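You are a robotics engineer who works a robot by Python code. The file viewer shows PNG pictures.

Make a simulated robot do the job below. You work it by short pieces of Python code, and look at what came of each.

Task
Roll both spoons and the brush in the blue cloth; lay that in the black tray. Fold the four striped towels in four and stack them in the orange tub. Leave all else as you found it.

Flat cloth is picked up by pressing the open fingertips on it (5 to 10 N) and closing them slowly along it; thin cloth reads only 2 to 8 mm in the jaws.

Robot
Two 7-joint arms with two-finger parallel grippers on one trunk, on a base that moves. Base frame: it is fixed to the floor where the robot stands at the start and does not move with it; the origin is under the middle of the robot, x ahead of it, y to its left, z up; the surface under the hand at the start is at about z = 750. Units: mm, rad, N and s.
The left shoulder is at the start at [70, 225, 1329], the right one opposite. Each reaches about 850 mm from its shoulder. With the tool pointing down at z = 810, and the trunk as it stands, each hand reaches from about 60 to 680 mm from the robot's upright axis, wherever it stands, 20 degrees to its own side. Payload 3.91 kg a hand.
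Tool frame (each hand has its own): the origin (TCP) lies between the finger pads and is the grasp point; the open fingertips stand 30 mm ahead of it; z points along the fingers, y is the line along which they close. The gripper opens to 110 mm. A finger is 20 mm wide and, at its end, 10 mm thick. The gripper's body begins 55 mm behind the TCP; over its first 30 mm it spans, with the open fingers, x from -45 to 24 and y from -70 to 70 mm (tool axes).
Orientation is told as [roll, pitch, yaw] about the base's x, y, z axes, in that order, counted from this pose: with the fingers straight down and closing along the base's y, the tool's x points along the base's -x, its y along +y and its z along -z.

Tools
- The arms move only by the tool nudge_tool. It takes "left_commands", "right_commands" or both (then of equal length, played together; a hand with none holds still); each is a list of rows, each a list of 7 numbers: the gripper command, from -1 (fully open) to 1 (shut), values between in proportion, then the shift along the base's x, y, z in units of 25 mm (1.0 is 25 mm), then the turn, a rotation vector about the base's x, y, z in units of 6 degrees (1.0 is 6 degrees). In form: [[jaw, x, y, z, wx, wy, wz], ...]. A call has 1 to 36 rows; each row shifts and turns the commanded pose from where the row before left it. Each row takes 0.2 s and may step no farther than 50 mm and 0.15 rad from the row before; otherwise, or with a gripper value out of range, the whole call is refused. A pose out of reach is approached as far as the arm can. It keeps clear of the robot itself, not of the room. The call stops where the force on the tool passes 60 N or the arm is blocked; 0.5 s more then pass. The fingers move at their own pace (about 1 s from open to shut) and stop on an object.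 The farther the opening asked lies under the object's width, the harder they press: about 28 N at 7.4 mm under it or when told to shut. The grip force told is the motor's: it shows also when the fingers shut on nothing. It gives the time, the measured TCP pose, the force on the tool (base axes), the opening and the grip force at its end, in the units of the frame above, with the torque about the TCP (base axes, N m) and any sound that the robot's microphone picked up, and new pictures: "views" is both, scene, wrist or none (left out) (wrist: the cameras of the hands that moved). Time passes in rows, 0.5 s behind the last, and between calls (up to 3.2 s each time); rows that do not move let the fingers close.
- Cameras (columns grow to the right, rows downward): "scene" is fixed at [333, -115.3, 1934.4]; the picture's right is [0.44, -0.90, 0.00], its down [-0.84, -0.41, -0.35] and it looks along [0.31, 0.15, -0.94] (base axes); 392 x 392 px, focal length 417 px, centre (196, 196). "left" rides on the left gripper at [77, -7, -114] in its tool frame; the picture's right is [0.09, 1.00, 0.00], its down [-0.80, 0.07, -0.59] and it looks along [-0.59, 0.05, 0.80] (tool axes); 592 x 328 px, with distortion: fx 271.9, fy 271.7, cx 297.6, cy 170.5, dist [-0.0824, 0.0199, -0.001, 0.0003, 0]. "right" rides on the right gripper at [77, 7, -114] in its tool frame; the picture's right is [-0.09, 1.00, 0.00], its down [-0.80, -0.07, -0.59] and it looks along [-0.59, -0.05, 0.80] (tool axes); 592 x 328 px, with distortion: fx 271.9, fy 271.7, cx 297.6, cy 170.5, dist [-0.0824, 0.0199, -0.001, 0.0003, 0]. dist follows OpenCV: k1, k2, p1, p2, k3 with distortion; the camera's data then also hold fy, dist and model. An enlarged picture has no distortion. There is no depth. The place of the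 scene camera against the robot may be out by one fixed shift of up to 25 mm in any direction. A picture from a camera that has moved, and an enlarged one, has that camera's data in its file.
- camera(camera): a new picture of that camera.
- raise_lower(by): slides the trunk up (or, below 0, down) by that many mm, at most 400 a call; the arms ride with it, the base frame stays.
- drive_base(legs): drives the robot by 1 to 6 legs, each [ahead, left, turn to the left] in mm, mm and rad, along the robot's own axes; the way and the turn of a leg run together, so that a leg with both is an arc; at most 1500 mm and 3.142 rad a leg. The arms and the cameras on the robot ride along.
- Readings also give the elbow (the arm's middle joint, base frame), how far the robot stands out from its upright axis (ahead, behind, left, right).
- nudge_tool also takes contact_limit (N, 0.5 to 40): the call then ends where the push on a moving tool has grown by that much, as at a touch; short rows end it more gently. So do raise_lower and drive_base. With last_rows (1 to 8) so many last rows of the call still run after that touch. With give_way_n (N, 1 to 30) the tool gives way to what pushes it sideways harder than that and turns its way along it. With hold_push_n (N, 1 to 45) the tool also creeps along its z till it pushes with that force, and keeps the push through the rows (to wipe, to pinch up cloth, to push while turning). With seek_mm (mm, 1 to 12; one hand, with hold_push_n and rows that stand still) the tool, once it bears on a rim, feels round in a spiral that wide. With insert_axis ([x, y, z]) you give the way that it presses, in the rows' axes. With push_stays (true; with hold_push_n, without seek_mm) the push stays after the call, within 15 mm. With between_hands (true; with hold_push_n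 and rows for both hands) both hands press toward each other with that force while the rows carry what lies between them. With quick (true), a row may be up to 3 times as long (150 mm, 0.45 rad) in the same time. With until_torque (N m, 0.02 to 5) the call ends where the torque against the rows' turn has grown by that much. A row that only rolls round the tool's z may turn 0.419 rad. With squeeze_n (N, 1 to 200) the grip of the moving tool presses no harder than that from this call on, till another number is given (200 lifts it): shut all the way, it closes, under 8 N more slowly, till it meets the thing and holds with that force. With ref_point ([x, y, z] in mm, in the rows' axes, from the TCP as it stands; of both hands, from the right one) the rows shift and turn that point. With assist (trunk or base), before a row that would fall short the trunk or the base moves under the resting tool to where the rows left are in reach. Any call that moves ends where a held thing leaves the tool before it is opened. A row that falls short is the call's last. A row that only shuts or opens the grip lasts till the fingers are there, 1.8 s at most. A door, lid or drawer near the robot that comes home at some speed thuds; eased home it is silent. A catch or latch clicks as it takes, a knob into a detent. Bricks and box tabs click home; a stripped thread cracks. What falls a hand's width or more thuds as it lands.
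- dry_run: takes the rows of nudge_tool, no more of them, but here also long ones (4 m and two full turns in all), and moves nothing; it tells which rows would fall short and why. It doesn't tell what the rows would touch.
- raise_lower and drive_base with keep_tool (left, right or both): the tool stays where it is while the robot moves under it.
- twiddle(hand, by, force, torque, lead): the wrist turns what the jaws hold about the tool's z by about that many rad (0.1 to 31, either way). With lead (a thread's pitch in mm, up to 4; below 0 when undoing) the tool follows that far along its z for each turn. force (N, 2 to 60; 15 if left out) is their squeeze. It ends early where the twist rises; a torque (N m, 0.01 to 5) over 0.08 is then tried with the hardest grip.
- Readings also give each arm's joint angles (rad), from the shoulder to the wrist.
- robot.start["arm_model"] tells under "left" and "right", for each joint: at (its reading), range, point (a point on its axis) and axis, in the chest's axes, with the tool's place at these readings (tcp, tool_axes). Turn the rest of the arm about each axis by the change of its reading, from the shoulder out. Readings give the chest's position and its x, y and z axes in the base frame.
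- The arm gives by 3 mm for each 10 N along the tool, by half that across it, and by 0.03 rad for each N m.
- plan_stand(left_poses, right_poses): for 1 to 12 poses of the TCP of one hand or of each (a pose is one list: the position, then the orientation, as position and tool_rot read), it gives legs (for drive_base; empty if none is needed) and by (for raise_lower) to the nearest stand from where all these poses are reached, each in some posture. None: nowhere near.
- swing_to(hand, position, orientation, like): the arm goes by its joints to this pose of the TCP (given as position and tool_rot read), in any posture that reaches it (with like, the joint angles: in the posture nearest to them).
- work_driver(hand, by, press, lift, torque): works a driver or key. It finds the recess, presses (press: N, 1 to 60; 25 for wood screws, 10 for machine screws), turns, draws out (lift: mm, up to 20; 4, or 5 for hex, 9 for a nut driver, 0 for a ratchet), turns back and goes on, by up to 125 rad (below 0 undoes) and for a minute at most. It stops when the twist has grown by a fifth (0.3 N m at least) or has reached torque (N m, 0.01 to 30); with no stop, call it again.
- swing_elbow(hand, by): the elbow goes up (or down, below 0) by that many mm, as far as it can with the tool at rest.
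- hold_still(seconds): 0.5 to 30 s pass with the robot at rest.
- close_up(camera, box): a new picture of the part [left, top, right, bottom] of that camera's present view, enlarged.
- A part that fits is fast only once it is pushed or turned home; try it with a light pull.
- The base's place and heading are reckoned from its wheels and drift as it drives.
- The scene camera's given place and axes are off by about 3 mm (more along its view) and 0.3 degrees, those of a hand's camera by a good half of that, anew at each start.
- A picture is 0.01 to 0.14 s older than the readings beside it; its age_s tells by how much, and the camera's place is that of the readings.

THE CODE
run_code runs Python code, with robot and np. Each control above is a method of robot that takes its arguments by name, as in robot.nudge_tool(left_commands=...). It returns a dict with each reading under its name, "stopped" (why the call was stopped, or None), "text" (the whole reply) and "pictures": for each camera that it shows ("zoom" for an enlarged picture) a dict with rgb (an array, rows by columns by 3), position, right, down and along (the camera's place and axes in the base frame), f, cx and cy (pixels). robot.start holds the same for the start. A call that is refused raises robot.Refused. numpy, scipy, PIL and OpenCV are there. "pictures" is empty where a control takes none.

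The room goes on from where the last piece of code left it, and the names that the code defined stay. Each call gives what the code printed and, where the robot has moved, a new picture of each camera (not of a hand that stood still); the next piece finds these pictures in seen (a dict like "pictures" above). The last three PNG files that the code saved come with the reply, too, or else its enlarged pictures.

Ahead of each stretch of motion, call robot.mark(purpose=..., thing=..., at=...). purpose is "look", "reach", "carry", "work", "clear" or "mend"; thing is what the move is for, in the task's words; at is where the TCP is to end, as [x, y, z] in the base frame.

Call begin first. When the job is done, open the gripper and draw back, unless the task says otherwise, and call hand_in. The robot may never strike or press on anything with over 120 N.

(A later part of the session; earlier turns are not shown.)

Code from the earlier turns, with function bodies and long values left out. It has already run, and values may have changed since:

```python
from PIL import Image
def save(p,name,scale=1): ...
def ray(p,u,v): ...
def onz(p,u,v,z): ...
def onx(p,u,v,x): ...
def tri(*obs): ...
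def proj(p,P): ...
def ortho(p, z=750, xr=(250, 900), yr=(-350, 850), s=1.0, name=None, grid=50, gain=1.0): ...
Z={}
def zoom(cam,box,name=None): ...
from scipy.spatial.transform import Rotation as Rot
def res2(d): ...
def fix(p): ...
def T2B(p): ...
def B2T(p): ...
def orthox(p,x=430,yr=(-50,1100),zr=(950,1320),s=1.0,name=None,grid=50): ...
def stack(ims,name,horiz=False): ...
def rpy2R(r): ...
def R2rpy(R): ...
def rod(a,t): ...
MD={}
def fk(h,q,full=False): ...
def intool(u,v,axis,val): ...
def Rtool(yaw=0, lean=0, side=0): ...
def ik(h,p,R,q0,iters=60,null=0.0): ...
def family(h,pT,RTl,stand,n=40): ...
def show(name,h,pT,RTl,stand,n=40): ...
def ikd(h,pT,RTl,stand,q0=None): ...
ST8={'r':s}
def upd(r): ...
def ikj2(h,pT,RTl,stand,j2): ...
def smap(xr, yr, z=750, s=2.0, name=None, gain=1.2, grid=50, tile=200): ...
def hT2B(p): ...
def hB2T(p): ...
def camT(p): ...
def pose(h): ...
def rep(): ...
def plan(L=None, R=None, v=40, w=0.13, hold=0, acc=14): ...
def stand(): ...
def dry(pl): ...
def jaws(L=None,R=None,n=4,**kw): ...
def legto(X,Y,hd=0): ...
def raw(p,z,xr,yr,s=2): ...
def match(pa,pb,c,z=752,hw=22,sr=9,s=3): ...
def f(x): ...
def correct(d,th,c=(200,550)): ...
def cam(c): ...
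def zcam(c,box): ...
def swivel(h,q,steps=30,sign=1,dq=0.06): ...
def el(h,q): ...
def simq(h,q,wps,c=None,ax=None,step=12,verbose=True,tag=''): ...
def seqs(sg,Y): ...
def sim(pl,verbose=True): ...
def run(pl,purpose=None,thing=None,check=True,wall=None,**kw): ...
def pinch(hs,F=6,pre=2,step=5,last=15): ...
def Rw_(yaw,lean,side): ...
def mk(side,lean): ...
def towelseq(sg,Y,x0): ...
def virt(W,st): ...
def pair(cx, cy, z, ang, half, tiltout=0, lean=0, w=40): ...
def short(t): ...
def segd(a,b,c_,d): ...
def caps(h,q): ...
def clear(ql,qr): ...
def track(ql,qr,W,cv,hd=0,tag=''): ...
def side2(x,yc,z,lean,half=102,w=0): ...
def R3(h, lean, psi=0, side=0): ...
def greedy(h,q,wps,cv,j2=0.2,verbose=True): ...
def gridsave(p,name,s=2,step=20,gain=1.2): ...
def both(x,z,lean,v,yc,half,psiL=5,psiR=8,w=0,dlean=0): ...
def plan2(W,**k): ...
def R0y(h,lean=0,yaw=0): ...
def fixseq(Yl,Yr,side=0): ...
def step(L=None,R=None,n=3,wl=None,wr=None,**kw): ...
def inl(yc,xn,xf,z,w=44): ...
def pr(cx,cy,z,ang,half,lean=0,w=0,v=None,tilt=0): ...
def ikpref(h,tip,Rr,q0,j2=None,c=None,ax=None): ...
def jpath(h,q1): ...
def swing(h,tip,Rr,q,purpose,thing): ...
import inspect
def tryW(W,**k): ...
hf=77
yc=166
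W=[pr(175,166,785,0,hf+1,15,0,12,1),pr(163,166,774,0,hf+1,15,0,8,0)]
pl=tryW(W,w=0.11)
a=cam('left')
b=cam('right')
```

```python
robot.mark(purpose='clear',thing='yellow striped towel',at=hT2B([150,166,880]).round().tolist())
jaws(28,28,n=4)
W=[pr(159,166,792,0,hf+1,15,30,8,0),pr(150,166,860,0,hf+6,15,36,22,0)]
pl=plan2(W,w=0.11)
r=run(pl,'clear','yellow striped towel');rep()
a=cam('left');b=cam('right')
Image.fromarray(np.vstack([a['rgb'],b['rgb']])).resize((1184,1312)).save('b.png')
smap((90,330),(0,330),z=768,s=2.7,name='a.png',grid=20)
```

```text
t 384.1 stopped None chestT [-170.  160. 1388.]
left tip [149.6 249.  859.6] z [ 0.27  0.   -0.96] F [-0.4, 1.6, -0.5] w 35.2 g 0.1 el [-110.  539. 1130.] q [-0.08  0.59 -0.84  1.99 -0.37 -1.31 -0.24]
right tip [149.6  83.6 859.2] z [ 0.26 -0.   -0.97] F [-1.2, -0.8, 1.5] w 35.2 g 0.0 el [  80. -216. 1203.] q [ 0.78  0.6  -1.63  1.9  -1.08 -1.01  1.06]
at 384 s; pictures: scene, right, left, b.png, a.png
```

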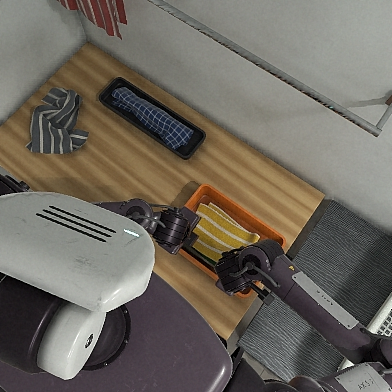

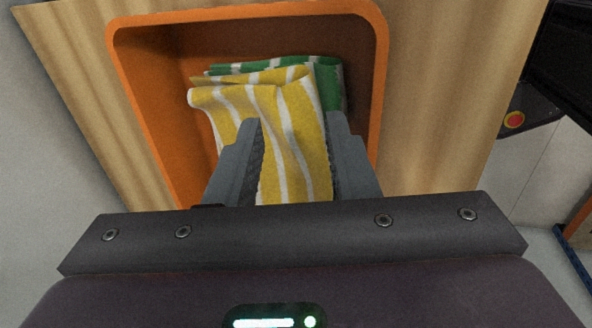

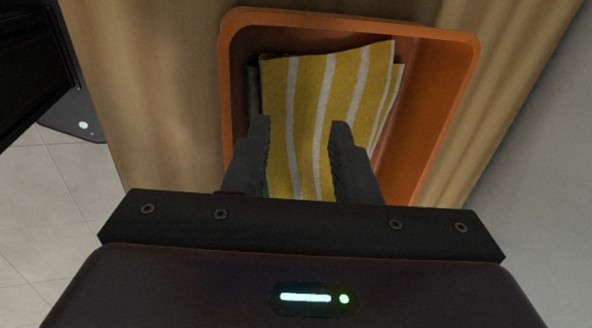

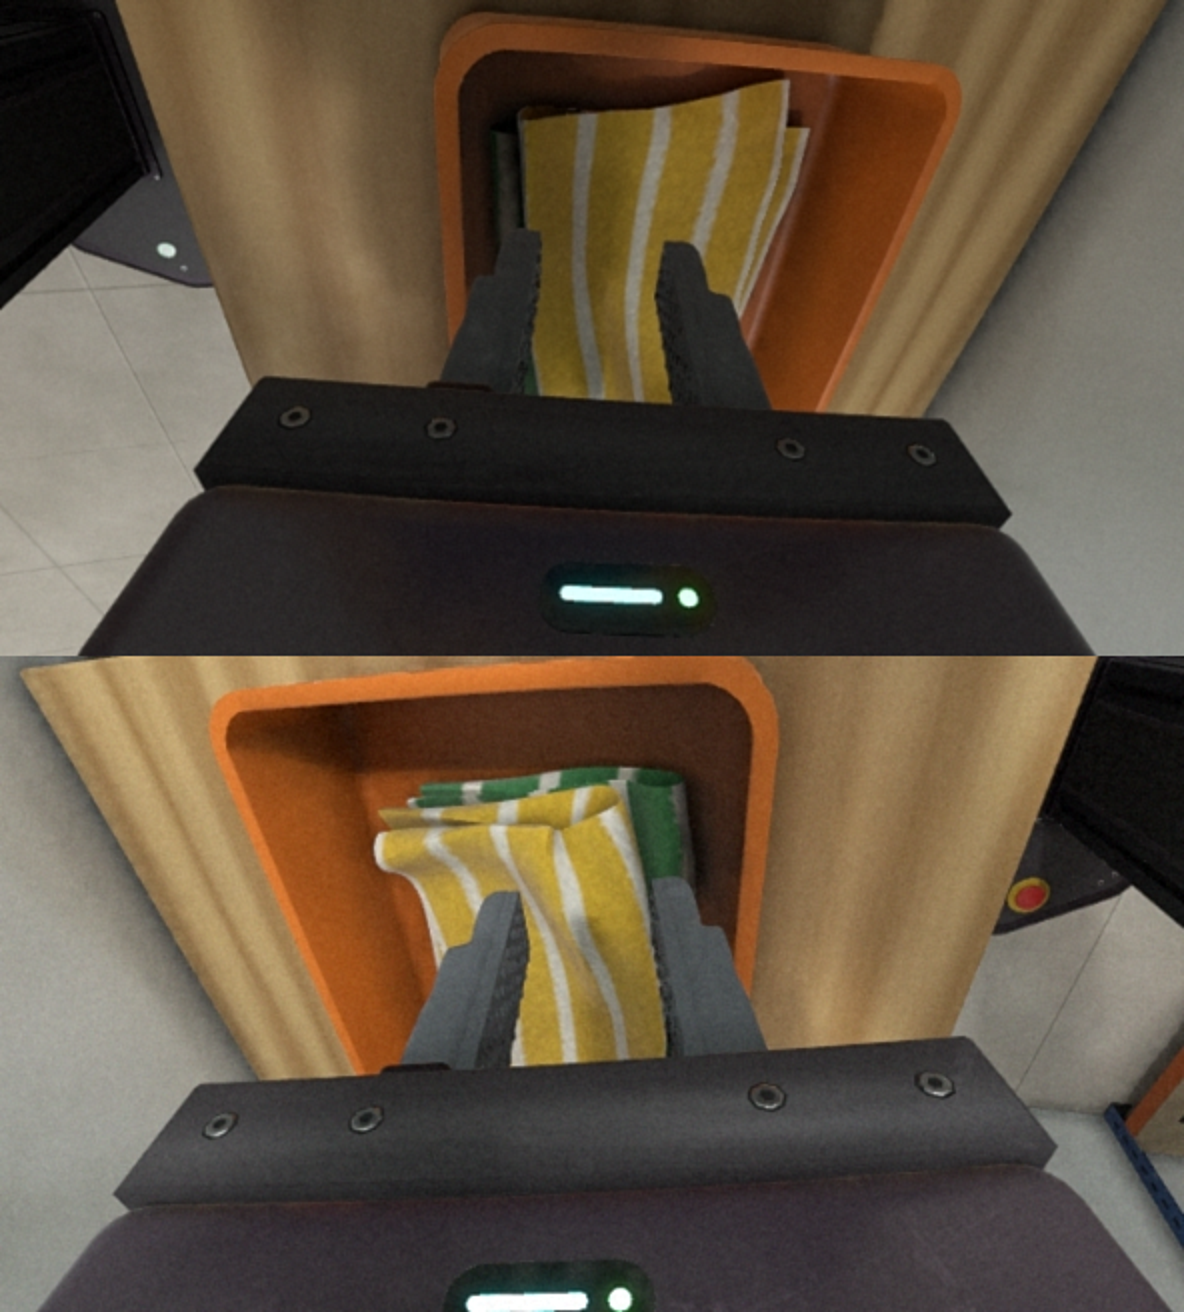

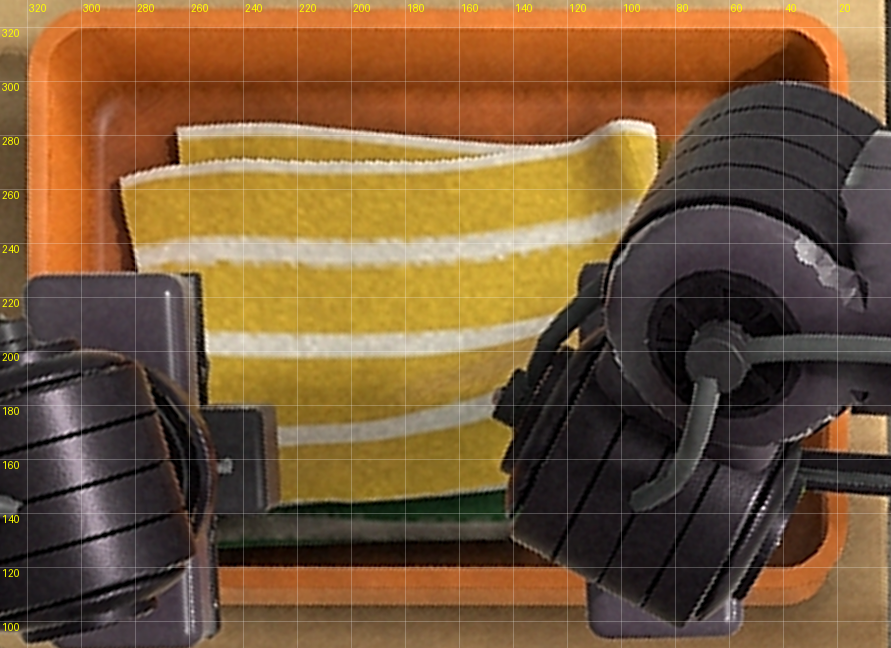

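```python
r=ST8['r'];print([ (k,v) for k,v in r.items() if k not in('text','pictures')])
p=zcam('scene',[40,0,140,100]);Image.fromarray(p['rgb']).resize((900,900),Image.LANCZOS).save('a.png');Z['red_s']=p;print(p['rgb'].shape)
```

```text
[('stopped', None), ('time', 384.1), ('left_position', [577.2, 13.4, 888.5]), ('left_tool_rot', [0.271, 0.002, -1.772]), ('left_ft_force', [-0.4, 1.6, -0.5]), ('left_torque', [-0.44, -0.15, -0.15]), ('left_gripper_width', 35.2), ('left_grip_force', 0.1), ('left_joint angles', [-0.077, 0.59, -0.84, 1.991, -0.367, -1.306, -0.237]), ('left_elbow', [389.0, 348.0, 1130.0]), ('right_position', [544.4, -148.7, 888.2]), ('right_tool_rot', [-0.258, 0.002, 1.374]), ('right_ft_force', [-1.2, -0.8, 1.5]), ('right_torque', [0.13, -0.12, -0.22]), ('right_gripper_width', 35.2), ('right_grip_force', 0.0), ('right_joint angles', [0.784, 0.595, -1.628, 1.901, -1.079, -1.009, 1.056]), ('right_elbow', [423.0, -430.0, 1203.0]), ('trunk travel left (down, up)', [-883.0, 57.0]), ('robot x, y, heading', [251.3, -9.4, -0.197]), ('stands out', [380.0, 260.0, 460.0, 440.0]), ('chest position', [254.0, -11.5, 1387.9]), ('chest axes', [[0.9799, -0.1996, -0.0025], [0.1996, 0.9799, -0.0001], [0.0025, -0.0004, 1.0]]), ('arm_model', {'left': {'at': [2.80981, 0.17942, -2.54661, 1.41965, -1.46346, 1.23849, 2.21535], 'range': [[-1.15192, 2.96706], [-0.40143, 2.56563], [-2.56563, 2.56563], [0.03491, 2.51327], [-1.46608, 1.46608], [-2.00713, 2.00713], [-3.00197, 3.00197]], 'point': [[65.0, 155.3, 0.4], [65.0, 225.3, 0.4], [93.5, 241.4, 84.2], [176.4, 267.9, 276.4], [423.8, 125.4, 286.8], [466.7, 182.0, 262.7], [467.1, 182.0, 207.7]], 'axis': [[0.0, -1.0, 0.0002], [-0.9467, 0.0001, 0.3222], [-0.3171, -0.1787, -0.9314], [0.4829, 0.8148, -0.3207], [-0.1905, -0.2597, -0.9467],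 [-0.7981, 0.6025, -0.0047], [-0.0064, -0.0007, 1.0]], 'slides': [False, False, False, False, False, False, False], 'tcp': [467.9, 182.1, 72.7], 'tool_axes': [[-1.0, 0.0021, -0.0064], [0.0021, 1.0, 0.0007], [0.0064, 0.0007, -1.0]]}, 'right': {'at': [2.7084, 0.41783, -2.37801, 1.65841, -1.35385, 0.96255, 2.48465], 'range': [[-1.15192, 2.96706], [-0.40143, 2.56563], [-2.56563, 2.56563], [0.03491, 2.51327], [-1.46608, 1.46608], [-2.00713, 2.00713], [-3.00197, 3.00197]], 'point': [[65.0, -154.7, 0.5], [65.0, -224.7, 0.5], [99.3, -261.2, 75.3], [194.6, -333.7, 248.9], [413.7, -151.2, 231.6], [462.7, -188.8, 189.1], [463.1, -188.8, 134.1]], 'axis': [[0.0, -1.0, 0.0002], [0.9092, -0.0001, -0.4163], [0.3805, -0.4056, 0.8311], [-0.5066, 0.6604, 0.5542], [0.4468, -0.3487, 0.8239], [0.611, 0.7916, 0.0037], [0.0067, -0.0005, -1.0]], 'slides': [False, False, False, False, False, False, False], 'tcp': [464.0, -188.9, -0.9], 'tool_axes': [[-1.0, 0.0005, -0.0067], [0.0005, 1.0, -0.0005], [0.0067, -0.0005, -1.0]]}}), ("right joints allow a turn about the tool's z of", [5.061, -4.712]), ('stopped in row 11 (right hand)', "the force on the tool changed by as much as was asked; the commanded pose now lies on the row's line, as far along as the tool got"), ('left_mean force', [-0.69, 0.66, -0.03]), ('right_mean force', [-1.38, -0.77, 1.32]), ("left joints allow a turn about the tool's z of", [4.712, -3.665]), ('the left forearm leant on something, up to 43 N', ''), ('stops so far', 1), ('stopped in row 9 (left hand)', 'the arm was blocked (forearm on something outside); the commanded pose is now the measured one'), ('the left forearm leant on something, up to 6 N', ''), ('stopped in row 2 (left hand)', 'the held thing left the tool; the commanded pose is now the measured one'), ('stopped in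 row 5 (left hand)', 'the held thing left the tool; the commanded pose is now the measured one'), ('left hand out of reach, approached as far as the arm can', 'row 1')]
(392, 392, 3)
at 384 s; pictures: a.png
```

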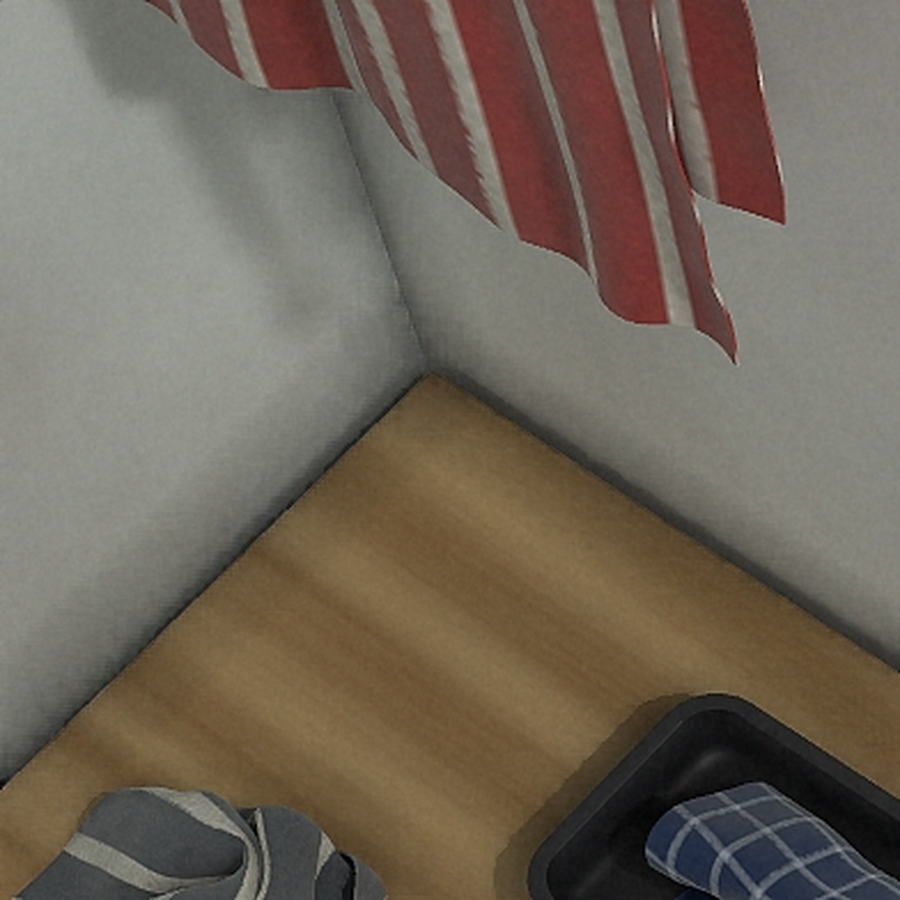

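```python
print(list(Z.keys()))
p=Z['red_s']
orthox(p,x=420,yr=(600,980),zr=(980,1200),s=2.5,name='a.png',grid=20)
for u,v in [(737,363),(786,223),(265,87),(148,0)]:
    o,d=ray(p,u*392/900,v*392/900)
    print([(o+d*(x-o[0])/d[0]).round() for x in (410,425,440,455)])
print(p['position'])
```

```text
['s1', 's2', 's3', 'l1', 'r1', 'l2', 'h1', 'h2', 'grey0', 'ref', 'sp0', 'br0', 'cl0', 'g1', 'red_s']
[array([ 410.,  651., 1070.]), array([ 425.,  670., 1043.]), array([ 440.,  688., 1016.]), array([455., 707., 989.])]
[array([ 410.,  617., 1146.]), array([ 425.,  635., 1122.]), array([ 440.,  652., 1097.]), array([ 455.,  670., 1073.])]
[array([ 410.,  838., 1058.]), array([ 425.,  863., 1030.]), array([ 440.,  887., 1003.]), array([455., 912., 976.])]
[array([ 410.,  884., 1064.]), array([ 425.,  910., 1037.]), array([ 440.,  935., 1010.]), array([455., 961., 983.])]
[ -73.13631933   50.13018836 1934.47994591]
at 384 s; pictures: a.png
```

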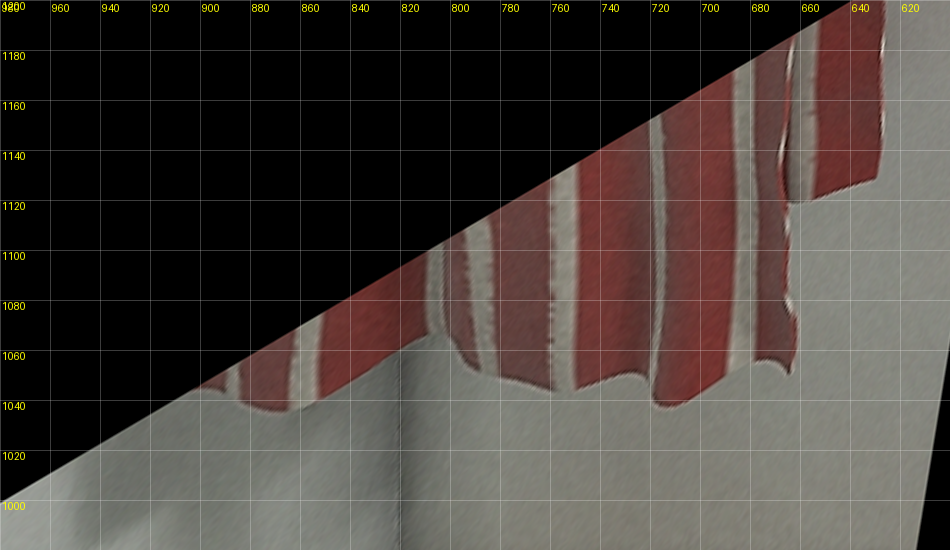

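```python
def axh(hd): return Rot.from_euler('z',hd,degrees=True).as_matrix()
def info(h,tip,Rr,q0,cv,hd,j2=None):
    ax=axh(hd);cv=np.array(cv,float)
    q,e=ikpref(h,tip,Rr,q0,j2,cv,ax);lo,hi=MD[h]['rng'].T
    P=fk(h,q,True)[2]@ax.T+cv
    camY=(np.array(tip)+Rr@np.array([95,0,-135]))[1]
    return q,f"{h} err {e:.2f} mg {np.minimum(q-lo,hi-q).min():.2f} el {P[3].round()} wr {P[5].round()} camY {camY:.0f} q {q.round(2)}"
q0=[0.0,0.1,-0.2,1.6,0,0,0]
for cv,hd in (((-170,600,1388),0),((-170,590,1388),10),((-190,580,1388),15),((-170,570,1388),18)):
    print(cv,hd)
    for ps in (-18,-25):
        print('  ',ps,info('left',(420,890,1065),R3('left',115,ps),q0,cv,hd,0.1)[1])
    for ps in (18,26,34):
        print('  ',ps,info('right',(422,692,1065),R3('right',112,ps),q0,cv,hd,0.05)[1])
```

```text
(-170, 600, 1388) 0
   -18 left err 0.00 mg 0.50 el [ -94.  851. 1089.] wr [230. 828. 972.] camY 943 q [-0.03  0.1  -0.25  1.32  0.71  0.63 -1.27]
   -25 left err 0.00 mg 0.48 el [ -69.  847. 1091.] wr [239. 806. 972.] camY 924 q [ 0.05  0.1  -0.39  1.22  0.98  0.56 -1.19]
   18 right err 0.00 mg 0.34 el [  18.  413. 1117.] wr [228. 629. 983.] camY 563 q [ 0.4  -0.06 -1.23  0.89  1.04  0.37 -0.93]
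   26 right err 0.00 mg 0.43 el [   4.  386. 1109.] wr [239. 603. 983.] camY 552 q [ 0.34  0.02 -1.08  1.03  0.77  0.5  -1.03]
   34 right err 0.00 mg 0.45 el [ -15.  374. 1102.] wr [253. 578. 983.] camY 543 q [ 0.26  0.05 -0.83  1.12  0.35  0.62 -1.22]
(-170, 590, 1388) 10
   -18 left err 0.00 mg 0.50 el [ -88.  854. 1095.] wr [230. 828. 972.] camY 943 q [ 0.14  0.1  -0.5   1.14  0.8   0.6  -1.18]
   -25 left err 0.00 mg 0.33 el [ -53.  853. 1104.] wr [239. 806. 972.] camY 924 q [ 0.27  0.09 -0.72  0.98  1.14  0.45 -1.02]
   18 right err 0.00 mg 0.44 el [  13.  399. 1099.] wr [228. 629. 983.] camY 563 q [ 0.23  0.04 -0.94  1.11  0.93  0.46 -1.13]
   26 right err 0.00 mg 0.45 el [ -17.  385. 1092.] wr [239. 603. 983.] camY 552 q [ 0.11  0.05 -0.68  1.24  0.49  0.58 -1.32]
   34 right err 0.00 mg 0.46 el [ -27.  379. 1091.] wr [253. 578. 983.] camY 543 q [ 0.07  0.06 -0.5   1.28  0.13  0.63 -1.44]
(-190, 580, 1388) 15
   -18 left err 0.00 mg 0.44 el [ -67.  856. 1115.] wr [230. 828. 972.] camY 943 q [ 0.38  0.08 -0.8   0.85  1.02  0.49 -0.91]
   -25 left err 0.00 mg 0.19 el [ -32.  835. 1130.] wr [239. 806. 972.] camY 924 q [ 0.5  -0.01 -0.99  0.62  1.27  0.3  -0.77]
   18 right err 0.00 mg 0.44 el [   6.  402. 1098.] wr [228. 629. 983.] camY 563 q [ 0.21  0.04 -0.81  1.11  0.88  0.48 -1.16]
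   26 right err 0.00 mg 0.46 el [ -20.  387. 1092.] wr [239. 603. 983.] camY 552 q [ 0.11  0.05 -0.58  1.24  0.47  0.59 -1.34]
   34 right err 0.00 mg 0.46 el [ -28.  380. 1091.] wr [253. 578. 983.] camY 543 q [ 0.07  0.06 -0.41  1.28  0.12  0.63 -1.45]
(-170, 570, 1388) 18
   -18 left err 0.00 mg 0.49 el [ -73.  850. 1110.] wr [230. 828. 972.] camY 943 q [ 0.34  0.08 -0.78  0.92  0.96  0.52 -0.97]
   -25 left err 0.00 mg 0.19 el [ -34.  839. 1126.] wr [239. 806. 972.] camY 924 q [ 0.47  0.02 -1.05  0.69  1.27  0.28 -0.78]
   18 right err 0.00 mg 0.45 el [  12.  392. 1093.] wr [228. 629. 983.] camY 563 q [ 0.12  0.05 -0.74  1.21  0.86  0.51 -1.24]
   26 right err 0.00 mg 0.46 el [ -13.  378. 1089.] wr [239. 603. 983.] camY 552 q [ 0.02  0.05 -0.53  1.32  0.47  0.59 -1.39]
   34 right err 0.00 mg 0.46 el [ -22.  371. 1088.] wr [253. 578. 983.] camY 543 q [-0.02  0.06 -0.38  1.36  0.13  0.62 -1.48]
at 384 s; pictures: none, as the robot has not moved
```

```python
c,ax=stand();SV=(-175,595,1388,0)
WL=virt([((230,780,930),R3('left',45,-10),60),((325,865,985),R3('left',78,-20),70)],SV)
WR=virt([((230,600,930),R3('right',45,12),60),((325,680,985),R3('right',75,24),70)],SV)
pl=plan(L=WL,R=WR);print(sim(pl));print(dry(pl))
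ql=np.array(ST8['r']['left_joint angles']);qr=np.array(ST8['r']['right_joint angles'])
print(info('left',WL[-1][0],WL[-1][1],q0,c,0,0.1)[1]);print(info('right',WR[-1][0],WR[-1][1],q0,c,0,0.1)[1])
```

```text
left rows 12 maxerr 0.3 margin 0.0 elbowY 536.0 615.0 elbowZmin 1128.0 qend [ 0.32  0.76 -1.48  1.71  1.47 -0.65 -0.97]
right rows 12 maxerr 51.0 margin 0.0 elbowY -216.0 36.0 elbowZmin 1204.0 qend [ 1.6  -0.31 -2.57  1.68 -0.69 -1.4   1.69]
{'left': (np.float64(0.3067126065737054), np.float64(615.2451722367584), np.float64(376.05820045427026)), 'right': (np.float64(50.98956747411607), np.float64(36.314030879937164), np.float64(188.46730321962852))}
right hand would fall short: row 10, 11, 12 (row 10: joint 3 at its end (1 is at the shoulder); short by 23.0 mm and 0.105 rad; another posture of the arm reaches the last pose; with assist the robot looks for a place from which the rows are in reach)
left err 0.00 mg 0.50 el [-213.  410. 1109.] wr [ 123.  356. 1031.] camY 474 q [-0.44  0.1  -0.27  1.85  0.62 -0.06 -1.49]
right err 0.00 mg 0.50 el [-128.  -81. 1089.] wr [ 131.  158. 1042.] camY 105 q [-0.12  0.1  -0.82  1.65  0.41 -0.18 -1.56]
at 384 s; pictures: scene
```

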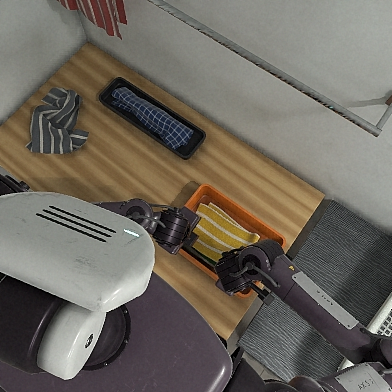

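```python
qL,_=ikpref('left',WL[-1][0],WL[-1][1],q0,0.08);qR,_=ikpref('right',WR[-1][0],WR[-1][1],q0,0.12)
print(qL.round(2),qR.round(2));jpath('left',qL);print();jpath('right',qR)
print([round(clear(qL,qr+(qR-qr)*t)) for t in np.linspace(0,1,6)],[round(clear(ql+(qL-ql)*t,qr)) for t in np.linspace(0,1,6)])
```

```text
[-0.44  0.08 -0.25  1.85  0.6  -0.05 -1.5 ] [-0.1   0.12 -0.85  1.65  0.43 -0.19 -1.53]
   tip [146. 249. 861.] z [ 0.27  0.   -0.96] elbow [-112.  540. 1130.]
   tip [201. 204. 881.] z [ 0.4  -0.22 -0.89] elbow [-131.  514. 1118.]
   tip [265. 201. 913.] z [ 0.61 -0.3  -0.74] elbow [-151.  488. 1109.]
   tip [320. 245. 944.] z [ 0.81 -0.21 -0.55] elbow [-172.  460. 1105.]
   tip [344. 328. 969.] z [ 0.93  0.03 -0.37] elbow [-194.  433. 1105.]
   tip [325. 430. 985.] z [ 0.92  0.33 -0.21] elbow [-215.  405. 1109.]

   tip [147.  84. 861.] z [ 0.26 -0.   -0.97] elbow [  78. -216. 1204.]
   tip [126. 212. 872.] z [ 0.16  0.34 -0.93] elbow [  53. -191. 1166.]
   tip [143. 313. 917.] z [ 0.19  0.63 -0.75] elbow [  18. -166. 1133.]
   tip [199. 360. 969.] z [ 0.37  0.77 -0.52] elbow [ -24. -139. 1108.]
   tip [272. 335. 998.] z [ 0.65  0.69 -0.33] elbow [ -71. -113. 1093.]
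   tip [325. 245. 985.] z [ 0.88  0.39 -0.26] elbow [-122.  -87. 1089.]
[136, 64, -8, -31, -3, 56] [47, 38, 47, 70, 102, 136]
at 384 s; pictures: none, as the robot has not moved
```

```python
r=swing('left',WL[-1][0],WL[-1][1],qL,'reach','red striped towel');rep()
try:
    r=swing('right',WR[-1][0],WR[-1][1],qR,'reach','red striped towel');rep()
except robot.Refused as e: print('refused',e)
print(ST8['r']['stands out'])
smap((90,330),(0,330),z=768,s=2.7,name='a.png',grid=20)
```

```text
t 386.7 stopped None chestT [-170.  159. 1387.]
left tip [325.1 429.8 984.9] z [ 0.92  0.34 -0.21] F [0.9, 1.7, -2.0] w 35.2 g 0.1 el [-216.  408. 1109.] q [-0.45  0.1  -0.26  1.86  0.62 -0.06 -1.5 ]
right tip [149.4  83.5 859.7] z [ 0.26 -0.   -0.97] F [-0.6, -2.1, 1.1] w 35.2 g 0.0 el [  80. -216. 1203.] q [ 0.78  0.6  -1.62  1.9  -1.09 -1.01  1.06]
t 390.1 stopped None chestT [-171.  160. 1387.]
left tip [325.2 430.3 984.6] z [ 0.92  0.34 -0.21] F [0.8, 1.8, -1.9] w 35.2 g 0.1 el [-216.  408. 1109.] q [-0.44  0.09 -0.26  1.86  0.62 -0.06 -1.5 ]
right tip [324.9 245.2 984.5] z [ 0.88  0.39 -0.26] F [-3.0, -1.0, 0.4] w 35.2 g 0.1 el [-121.  -89. 1088.] q [-0.1   0.13 -0.87  1.66  0.45 -0.2  -1.53]
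[510.0, 260.0, 320.0, 320.0]
at 390 s; pictures: scene, right, left, a.png
```

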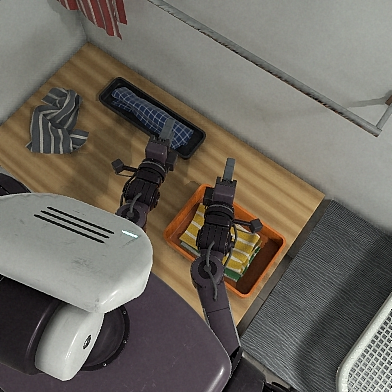

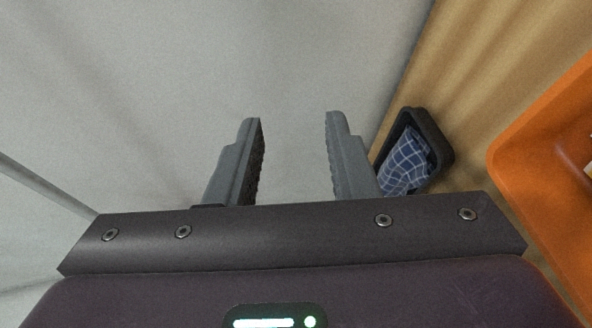

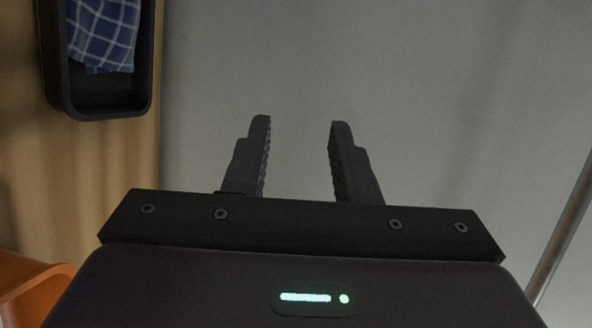

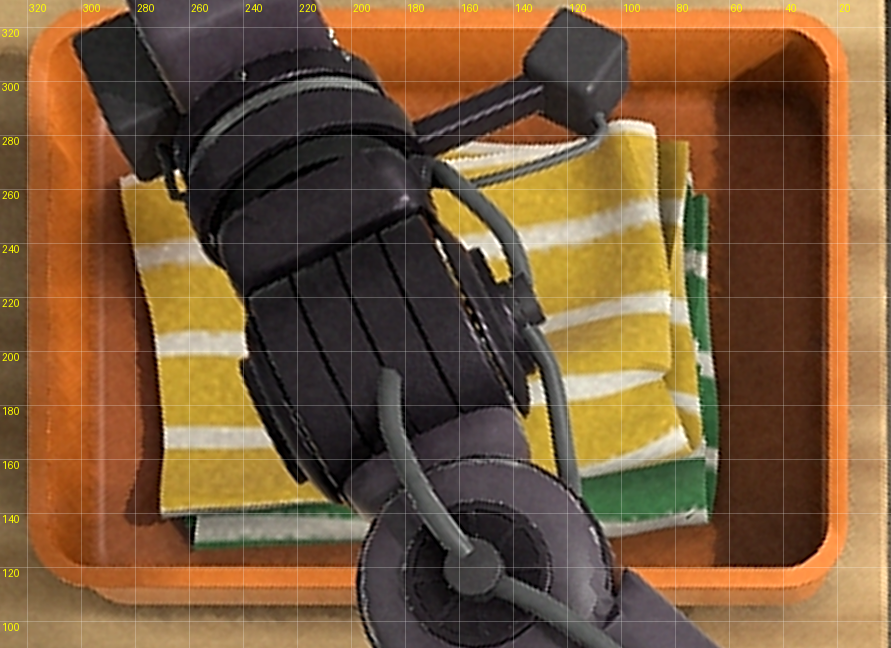

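```python
leg=legto(-175,592);print(leg)
robot.mark(purpose='reach',thing='red striped towel',at=hT2B([297,852,991]).round().tolist())
r=upd(robot.drive_base(legs=[leg]));rep();print(r['stands out'])
a=cam('left');b=cam('right');Z['redL']=a;Z['redR']=b
Image.fromarray(np.vstack([a['rgb'],b['rgb']])).resize((1184,1312)).save('b.png')
```

```text
[-0.7532185350117304, 430.8392971948704, -0.005240888467381938]
t 393.4 stopped None chestT [-170.  586. 1387.]
left tip [329.1 849.9 984.5] z [ 0.92  0.33 -0.21] F [1.5, 0.9, -1.3] w 35.2 g 0.1 el [-212.  832. 1109.] q [-0.44  0.09 -0.26  1.86  0.62 -0.06 -1.5 ]
right tip [326.8 665.8 984.6] z [ 0.89  0.38 -0.26] F [-2.3, -1.7, 0.3] w 35.2 g 0.0 el [-121.  335. 1088.] q [-0.1   0.13 -0.87  1.66  0.45 -0.2  -1.53]
[510.0, 260.0, 320.0, 320.0]
at 393 s; pictures: scene, right, left, b.png
```

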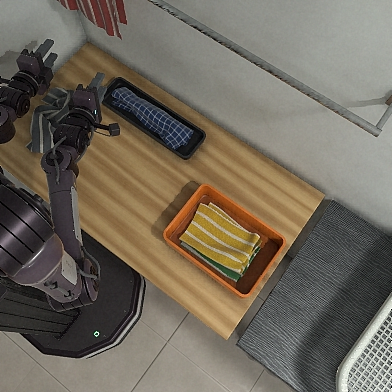

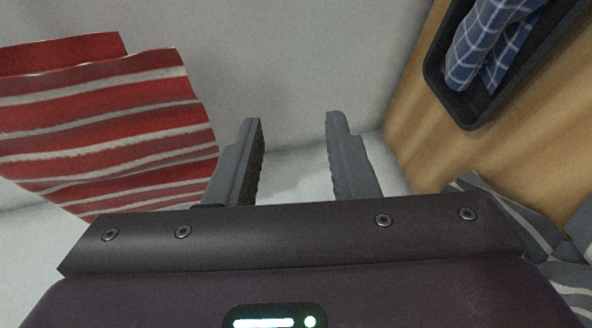

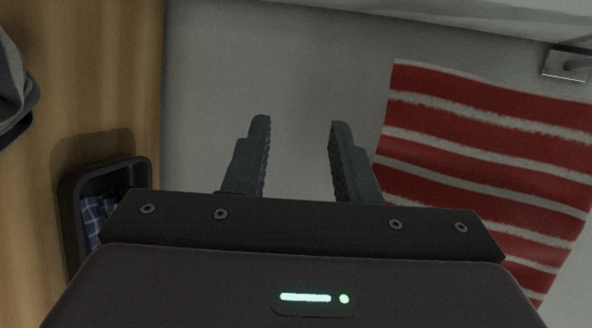

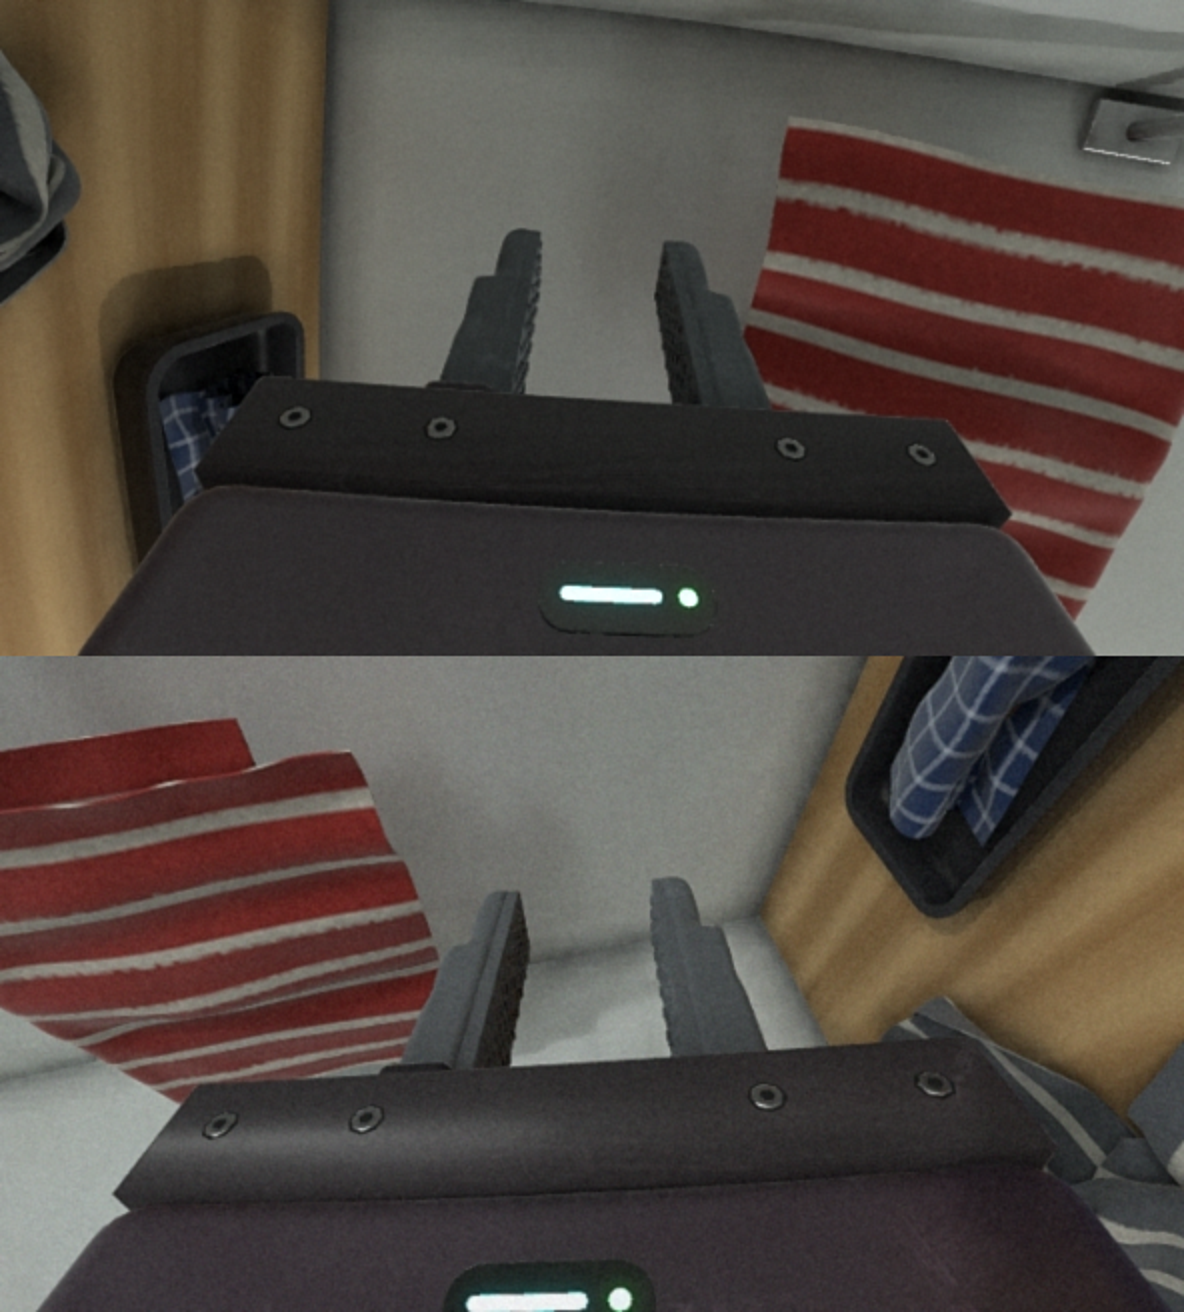

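```python
a=Z['redL'];b=Z['redR']
IA=ortho(a,z=780,xr=(320,540),yr=(640,1000),s=1.6,grid=20,gain=1.6);IB=ortho(b,z=780,xr=(320,540),yr=(640,1000),s=1.6,grid=20,gain=1.4)
IS=smap((320,540),(640,1000),z=780,s=1.6,grid=20,gain=1.4)
IC=ortho(b,z=750,xr=(320,540),yr=(640,1000),s=1.6,grid=20,gain=1.4)
Image.fromarray(np.vstack([np.hstack([np.array(IA),np.array(IB)]),np.hstack([np.array(IS),np.array(IC)])])).save('a.png')
zl=zcam('left',[330,40,592,220]);zr=zcam('right',[60,20,300,220]);Z['zl']=zl;Z['zr']=zr
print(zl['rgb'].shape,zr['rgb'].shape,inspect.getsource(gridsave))
gridsave(zl,'b.png');gridsave(zr,'c.png')
```

```text
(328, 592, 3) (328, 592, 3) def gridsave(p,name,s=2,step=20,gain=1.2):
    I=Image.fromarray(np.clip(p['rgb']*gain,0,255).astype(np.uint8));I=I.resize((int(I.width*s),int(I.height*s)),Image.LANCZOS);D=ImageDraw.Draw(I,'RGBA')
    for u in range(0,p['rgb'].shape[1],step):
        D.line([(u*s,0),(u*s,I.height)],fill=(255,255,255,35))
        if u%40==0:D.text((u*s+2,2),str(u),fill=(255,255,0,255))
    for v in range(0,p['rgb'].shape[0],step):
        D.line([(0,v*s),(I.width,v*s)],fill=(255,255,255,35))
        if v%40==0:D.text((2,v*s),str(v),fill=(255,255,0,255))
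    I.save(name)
at 393 s; pictures: a.png, b.png, c.png
```

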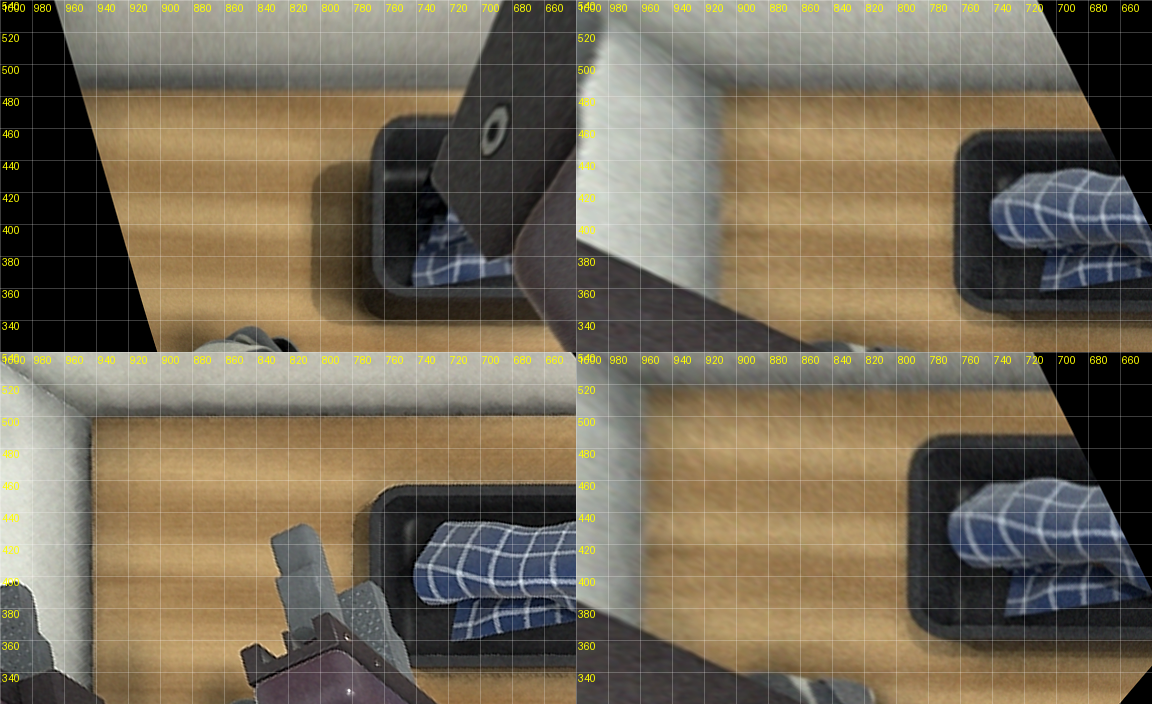

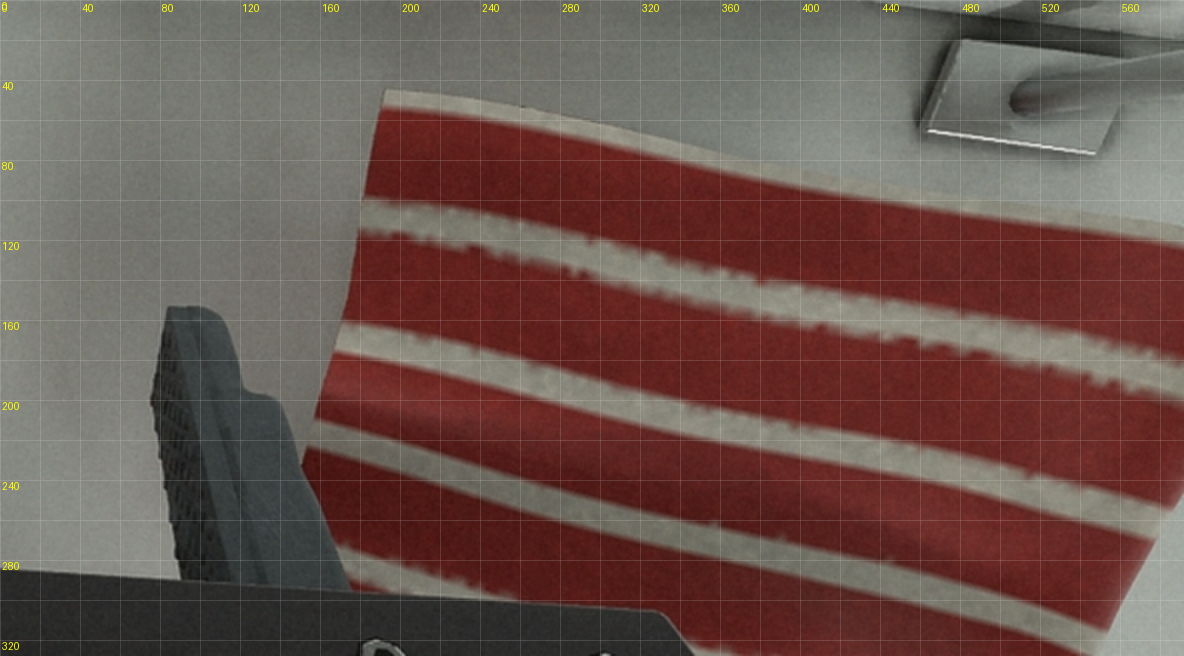

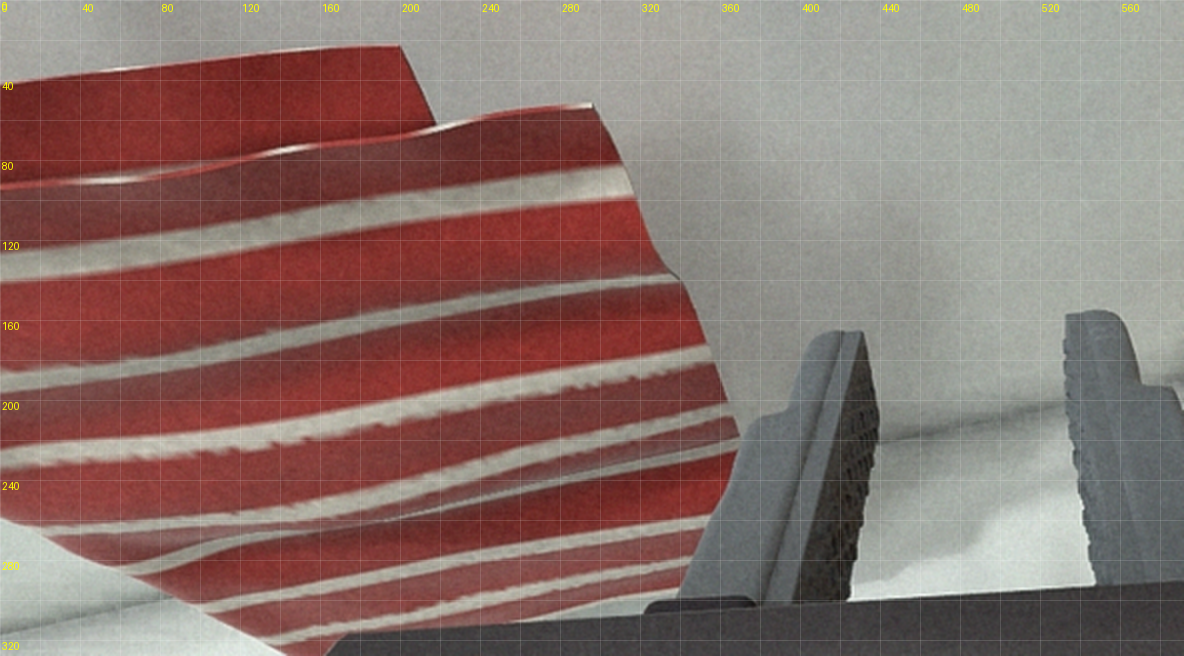

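```python
s=Z['red_s'];k=392/900
print('R corner',tri((zr,296.5,52),(s,737*k,363*k)))
print('back R corner',tri((zr,200,23),(s,786*k,223*k)))
print('stripe1',tri((zr,314,90),(s,681*k,324*k)))
print('stripe2',tri((zr,338,139),(s,596*k,282*k)))
print('stripe3',tri((zr,355,176),(s,511*k,233*k)))
print('stripe5',tri((zr,369,221),(s,353*k,88*k)),tri((zl,154,216),(s,353*k,88*k)))
print('stripe6',tri((zl,169,168),(s,254*k,84*k)))
print('stripe7',tri((zl,181,108),(s,180*k,22*k)))
for u,v in [(193,45),(181,108),(169,168)]:
    o,d=ray(zl,u,v);print([(o+d*(x-o[0])/d[0]).round() for x in (410,420,430,440)])
print(zl['position'])
# wall: bracket plate and wall corner
for u,v in [(480,19),(460,64),(440,2),(590,18)]:
    o,d=ray(zl,u,v);print((o+d*(523-o[0])/d[0]).round())
```

```text
R corner (array([ 422.3,  662.8, 1049.5]), [2.3, 2.3])
back R corner (array([ 445.4,  656.1, 1089.6]), [1.9, 1.9])
stripe1 (array([ 423.9,  685.6, 1048.8]), [2.5, 2.5])
stripe2 (array([ 422.1,  718.4, 1046. ]), [2.1, 2.1])
stripe3 (array([ 421.9,  751.8, 1044.5]), [2.4, 2.4])
stripe5 (array([ 433.7,  821.8, 1049.1]), [4.4, 4.4]) (array([ 430.6,  823.4, 1046.8]), [2.4, 2.4])
stripe6 (array([ 415.4,  851.8, 1045.1]), [1.0, 1.0])
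stripe7 (array([ 419. ,  883.4, 1045.5]), [3.0, 3.0])
[array([ 410.,  910., 1041.]), array([ 420.,  911., 1042.]), array([ 430.,  912., 1043.]), array([ 440.,  914., 1045.])]
[array([ 410.,  881., 1042.]), array([ 420.,  881., 1044.]), array([ 430.,  881., 1045.]), array([ 440.,  882., 1047.])]
[array([ 410.,  852., 1044.]), array([ 420.,  851., 1045.]), array([ 430.,  850., 1047.]), array([ 440.,  849., 1048.])]
[ 168.67029938  874.7085734  1006.4376335 ]
[ 523.  964. 1223.]
[ 523.  937. 1222.]
[ 523.  971. 1197.]
[ 523.  972. 1281.]
at 393 s; pictures: none, as the robot has not moved
```

```python
L=[((378,870,1018),R3('left',110,-22),70,25),((423,888,1066),R3('left',116,-22),70,14)]
Rr=[((380,667,1022),R3('right',107,24),70,25),((424,684,1071),R3('right',113,24),70,14)]
pl=plan(L=L,R=Rr);print(sim(pl));print(dry(pl))
ql=np.array(ST8['r']['left_joint angles']);qr=np.array(ST8['r']['right_joint angles'])
ql1,_=simq('left',ql,[w[:2] for w in L]);qr1,_=simq('right',qr,[w[:2] for w in Rr]);print(clear(ql1,qr1))
L2=[((395,870,1110),R3('left',108,-18)),((360,835,1170),R3('left',95,-10)),((335,800,1212),R3('left',84,-4))]
R2=[((395,660,1112),R3('right',104,22)),((360,620,1170),R3('right',90,19)),((335,582,1212),R3('right',78,16))]
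ql2,_=simq('left',ql1,L2);qr2,_=simq('right',qr1,R2);print(clear(ql2,qr2))
```

```text
left rows 13 maxerr 0.3 margin 0.42 elbowY 811.0 833.0 elbowZmin 1087.0 qend [-0.01  0.05 -0.18  1.29  0.7   0.67 -1.32]
right rows 13 maxerr 0.3 margin 0.31 elbowY 337.0 400.0 elbowZmin 1088.0 qend [ 0.22 -0.09 -0.79  1.07  0.46  0.63 -1.34]
{'left': (np.float64(0.3059048516372229), np.float64(833.3051914466291), np.float64(832.4197336378882)), 'right': (np.float64(0.30323007034810046), np.float64(399.86497682662673), np.float64(622.2617878675873))}
every row is in reach
 left [ 378  870 1018] err 0 mg 0.42 elY 811 833 el [-127.  811. 1088.] [-0.15  0.02 -0.2   1.34  0.72  0.66 -1.32]
 left [ 423  888 1066] err 0 mg 0.42 elY 813 820 el [ -86.  820. 1087.] [-0.01  0.05 -0.18  1.29  0.7   0.67 -1.32]
 right [ 380  667 1022] err 0 mg 0.4 elY 336 375 el [ -67.  375. 1090.] [ 0.08 -0.   -0.82  1.17  0.47  0.58 -1.35]
 right [ 424  684 1071] err 0 mg 0.31 elY 379 400 el [ -28.  400. 1100.] [ 0.22 -0.09 -0.79  1.07  0.46  0.63 -1.34]
65.64873123541736
 left [ 395  870 1110] err 0 mg 0.47 elY 828 853 el [-145.  853. 1093.] [-0.21  0.16 -0.25  1.71  0.64  0.34 -1.42]
 left [ 360  835 1170] err 0 mg 0.34 elY 860 889 el [-193.  889. 1111.] [-0.39  0.28 -0.26  2.17  0.55 -0.12 -1.52]
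 left [ 335  800 1212] err 0 mg 0.08 elY 891 894 el [-197.  893. 1114.] [-0.4   0.3  -0.28  2.44  0.51 -0.52 -1.63]
 right [ 395  660 1112] err 0 mg 0.36 elY 349 387 el [ -69.  349. 1090.] [ 0.08  0.09 -0.83  1.54  0.47  0.23 -1.44]
 right [ 360  620 1170] err 0 mg 0.51 elY 317 342 el [-102.  317. 1091.] [-0.03  0.19 -0.82  2.01  0.51 -0.29 -1.61]
 right [ 335  582 1212] err 0 mg 0.24 elY 316 331 el [-107.  331. 1089.] [-0.05  0.15 -0.8   2.27  0.68 -0.71 -1.86]
119.48440636886903
at 393 s; pictures: scene
```

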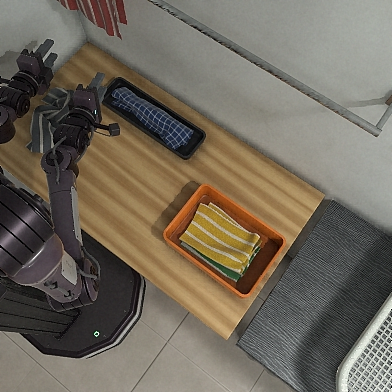

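```python
for yl,ps in ((770,-12),(750,-10),(740,-16),(715,-8)):
    print(yl,ps)
    L2=[((395,888-(888-yl)*.25,1110),R3('left',108,-21)),((360,888-(888-yl)*.7,1170),R3('left',95,(ps-20)/2)),((335,yl,1212),R3('left',84,ps))]
    R2=[((395,684-(888-yl)*.27,1112),R3('right',104,21)),((360,684-(888-yl)*.75,1170),R3('right',90,16)),((335,yl-218,1212),R3('right',78,12))]
    ql2,_=simq('left',ql1,L2);qr2,o=simq('right',qr1,R2,verbose=False);print(qr2.round(2),clear(ql2,qr2))
```

```text
770 -12
 left [ 395.  858. 1110.] err 0 mg 0.46 elY 824 835 el [-140.  835. 1090.] [-0.19  0.1  -0.27  1.69  0.69  0.36 -1.48]
 left [ 360.  805. 1170.] err 0 mg 0.38 elY 836 840 el [-181.  836. 1098.] [-0.33  0.11 -0.39  2.13  0.69 -0.06 -1.73]
 left [ 335  770 1212] err 0 mg 0.14 elY 804 834 el [-183.  804. 1098.] [-0.33  0.01 -0.5   2.37  0.78 -0.38 -2.03]
[-0.08  0.15 -0.77  2.3   0.73 -0.7  -1.9 ] 77.20130602002149
750 -10
 left [ 395.  854. 1110.] err 0 mg 0.46 elY 823 832 el [-139.  832. 1090.] [-0.19  0.09 -0.28  1.69  0.7   0.36 -1.49]
 left [ 360.  791. 1170.] err 0 mg 0.39 elY 832 837 el [-180.  832. 1098.] [-0.32  0.1  -0.42  2.12  0.69 -0.05 -1.75]
 left [ 335  750 1212] err 0 mg 0.15 elY 799 829 el [-183.  799. 1098.] [-0.33 -0.01 -0.54  2.36  0.77 -0.38 -2.05]
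[-0.1   0.23 -0.72  2.34  0.67 -0.72 -1.81] 83.81514248421573
740 -16
 left [ 395.  851. 1110.] err 0 mg 0.46 elY 823 831 el [-139.  831. 1089.] [-0.19  0.09 -0.29  1.69  0.7   0.36 -1.49]
 left [ 360.  784. 1170.] err 0 mg 0.42 elY 812 831 el [-175.  812. 1095.] [-0.3   0.03 -0.45  2.1   0.75 -0.02 -1.81]
 left [ 335  740 1212] err 0 mg 0.22 elY 758 806 el [-175.  758. 1100.] [-0.3  -0.14 -0.62  2.29  0.9  -0.25 -2.18]
[-0.1   0.27 -0.69  2.36  0.63 -0.73 -1.76] 63.520437774236115
715 -8
 left [ 395.  845. 1110.] err 0 mg 0.46 elY 823 828 el [-138.  828. 1089.] [-0.18  0.08 -0.3   1.69  0.7   0.37 -1.5 ]
 left [ 360.  767. 1170.] err 0 mg 0.41 elY 820 830 el [-177.  820. 1096.] [-0.31  0.06 -0.47  2.11  0.7  -0.03 -1.79]
 left [ 335  715 1212] err 0 mg 0.19 elY 782 818 el [-180.  782. 1098.] [-0.32 -0.06 -0.62  2.33  0.79 -0.34 -2.11]
[-0.13  0.39 -0.61  2.39  0.53 -0.75 -1.6 ] 90.9089768111638
at 393 s; pictures: none, as the robot has not moved
```

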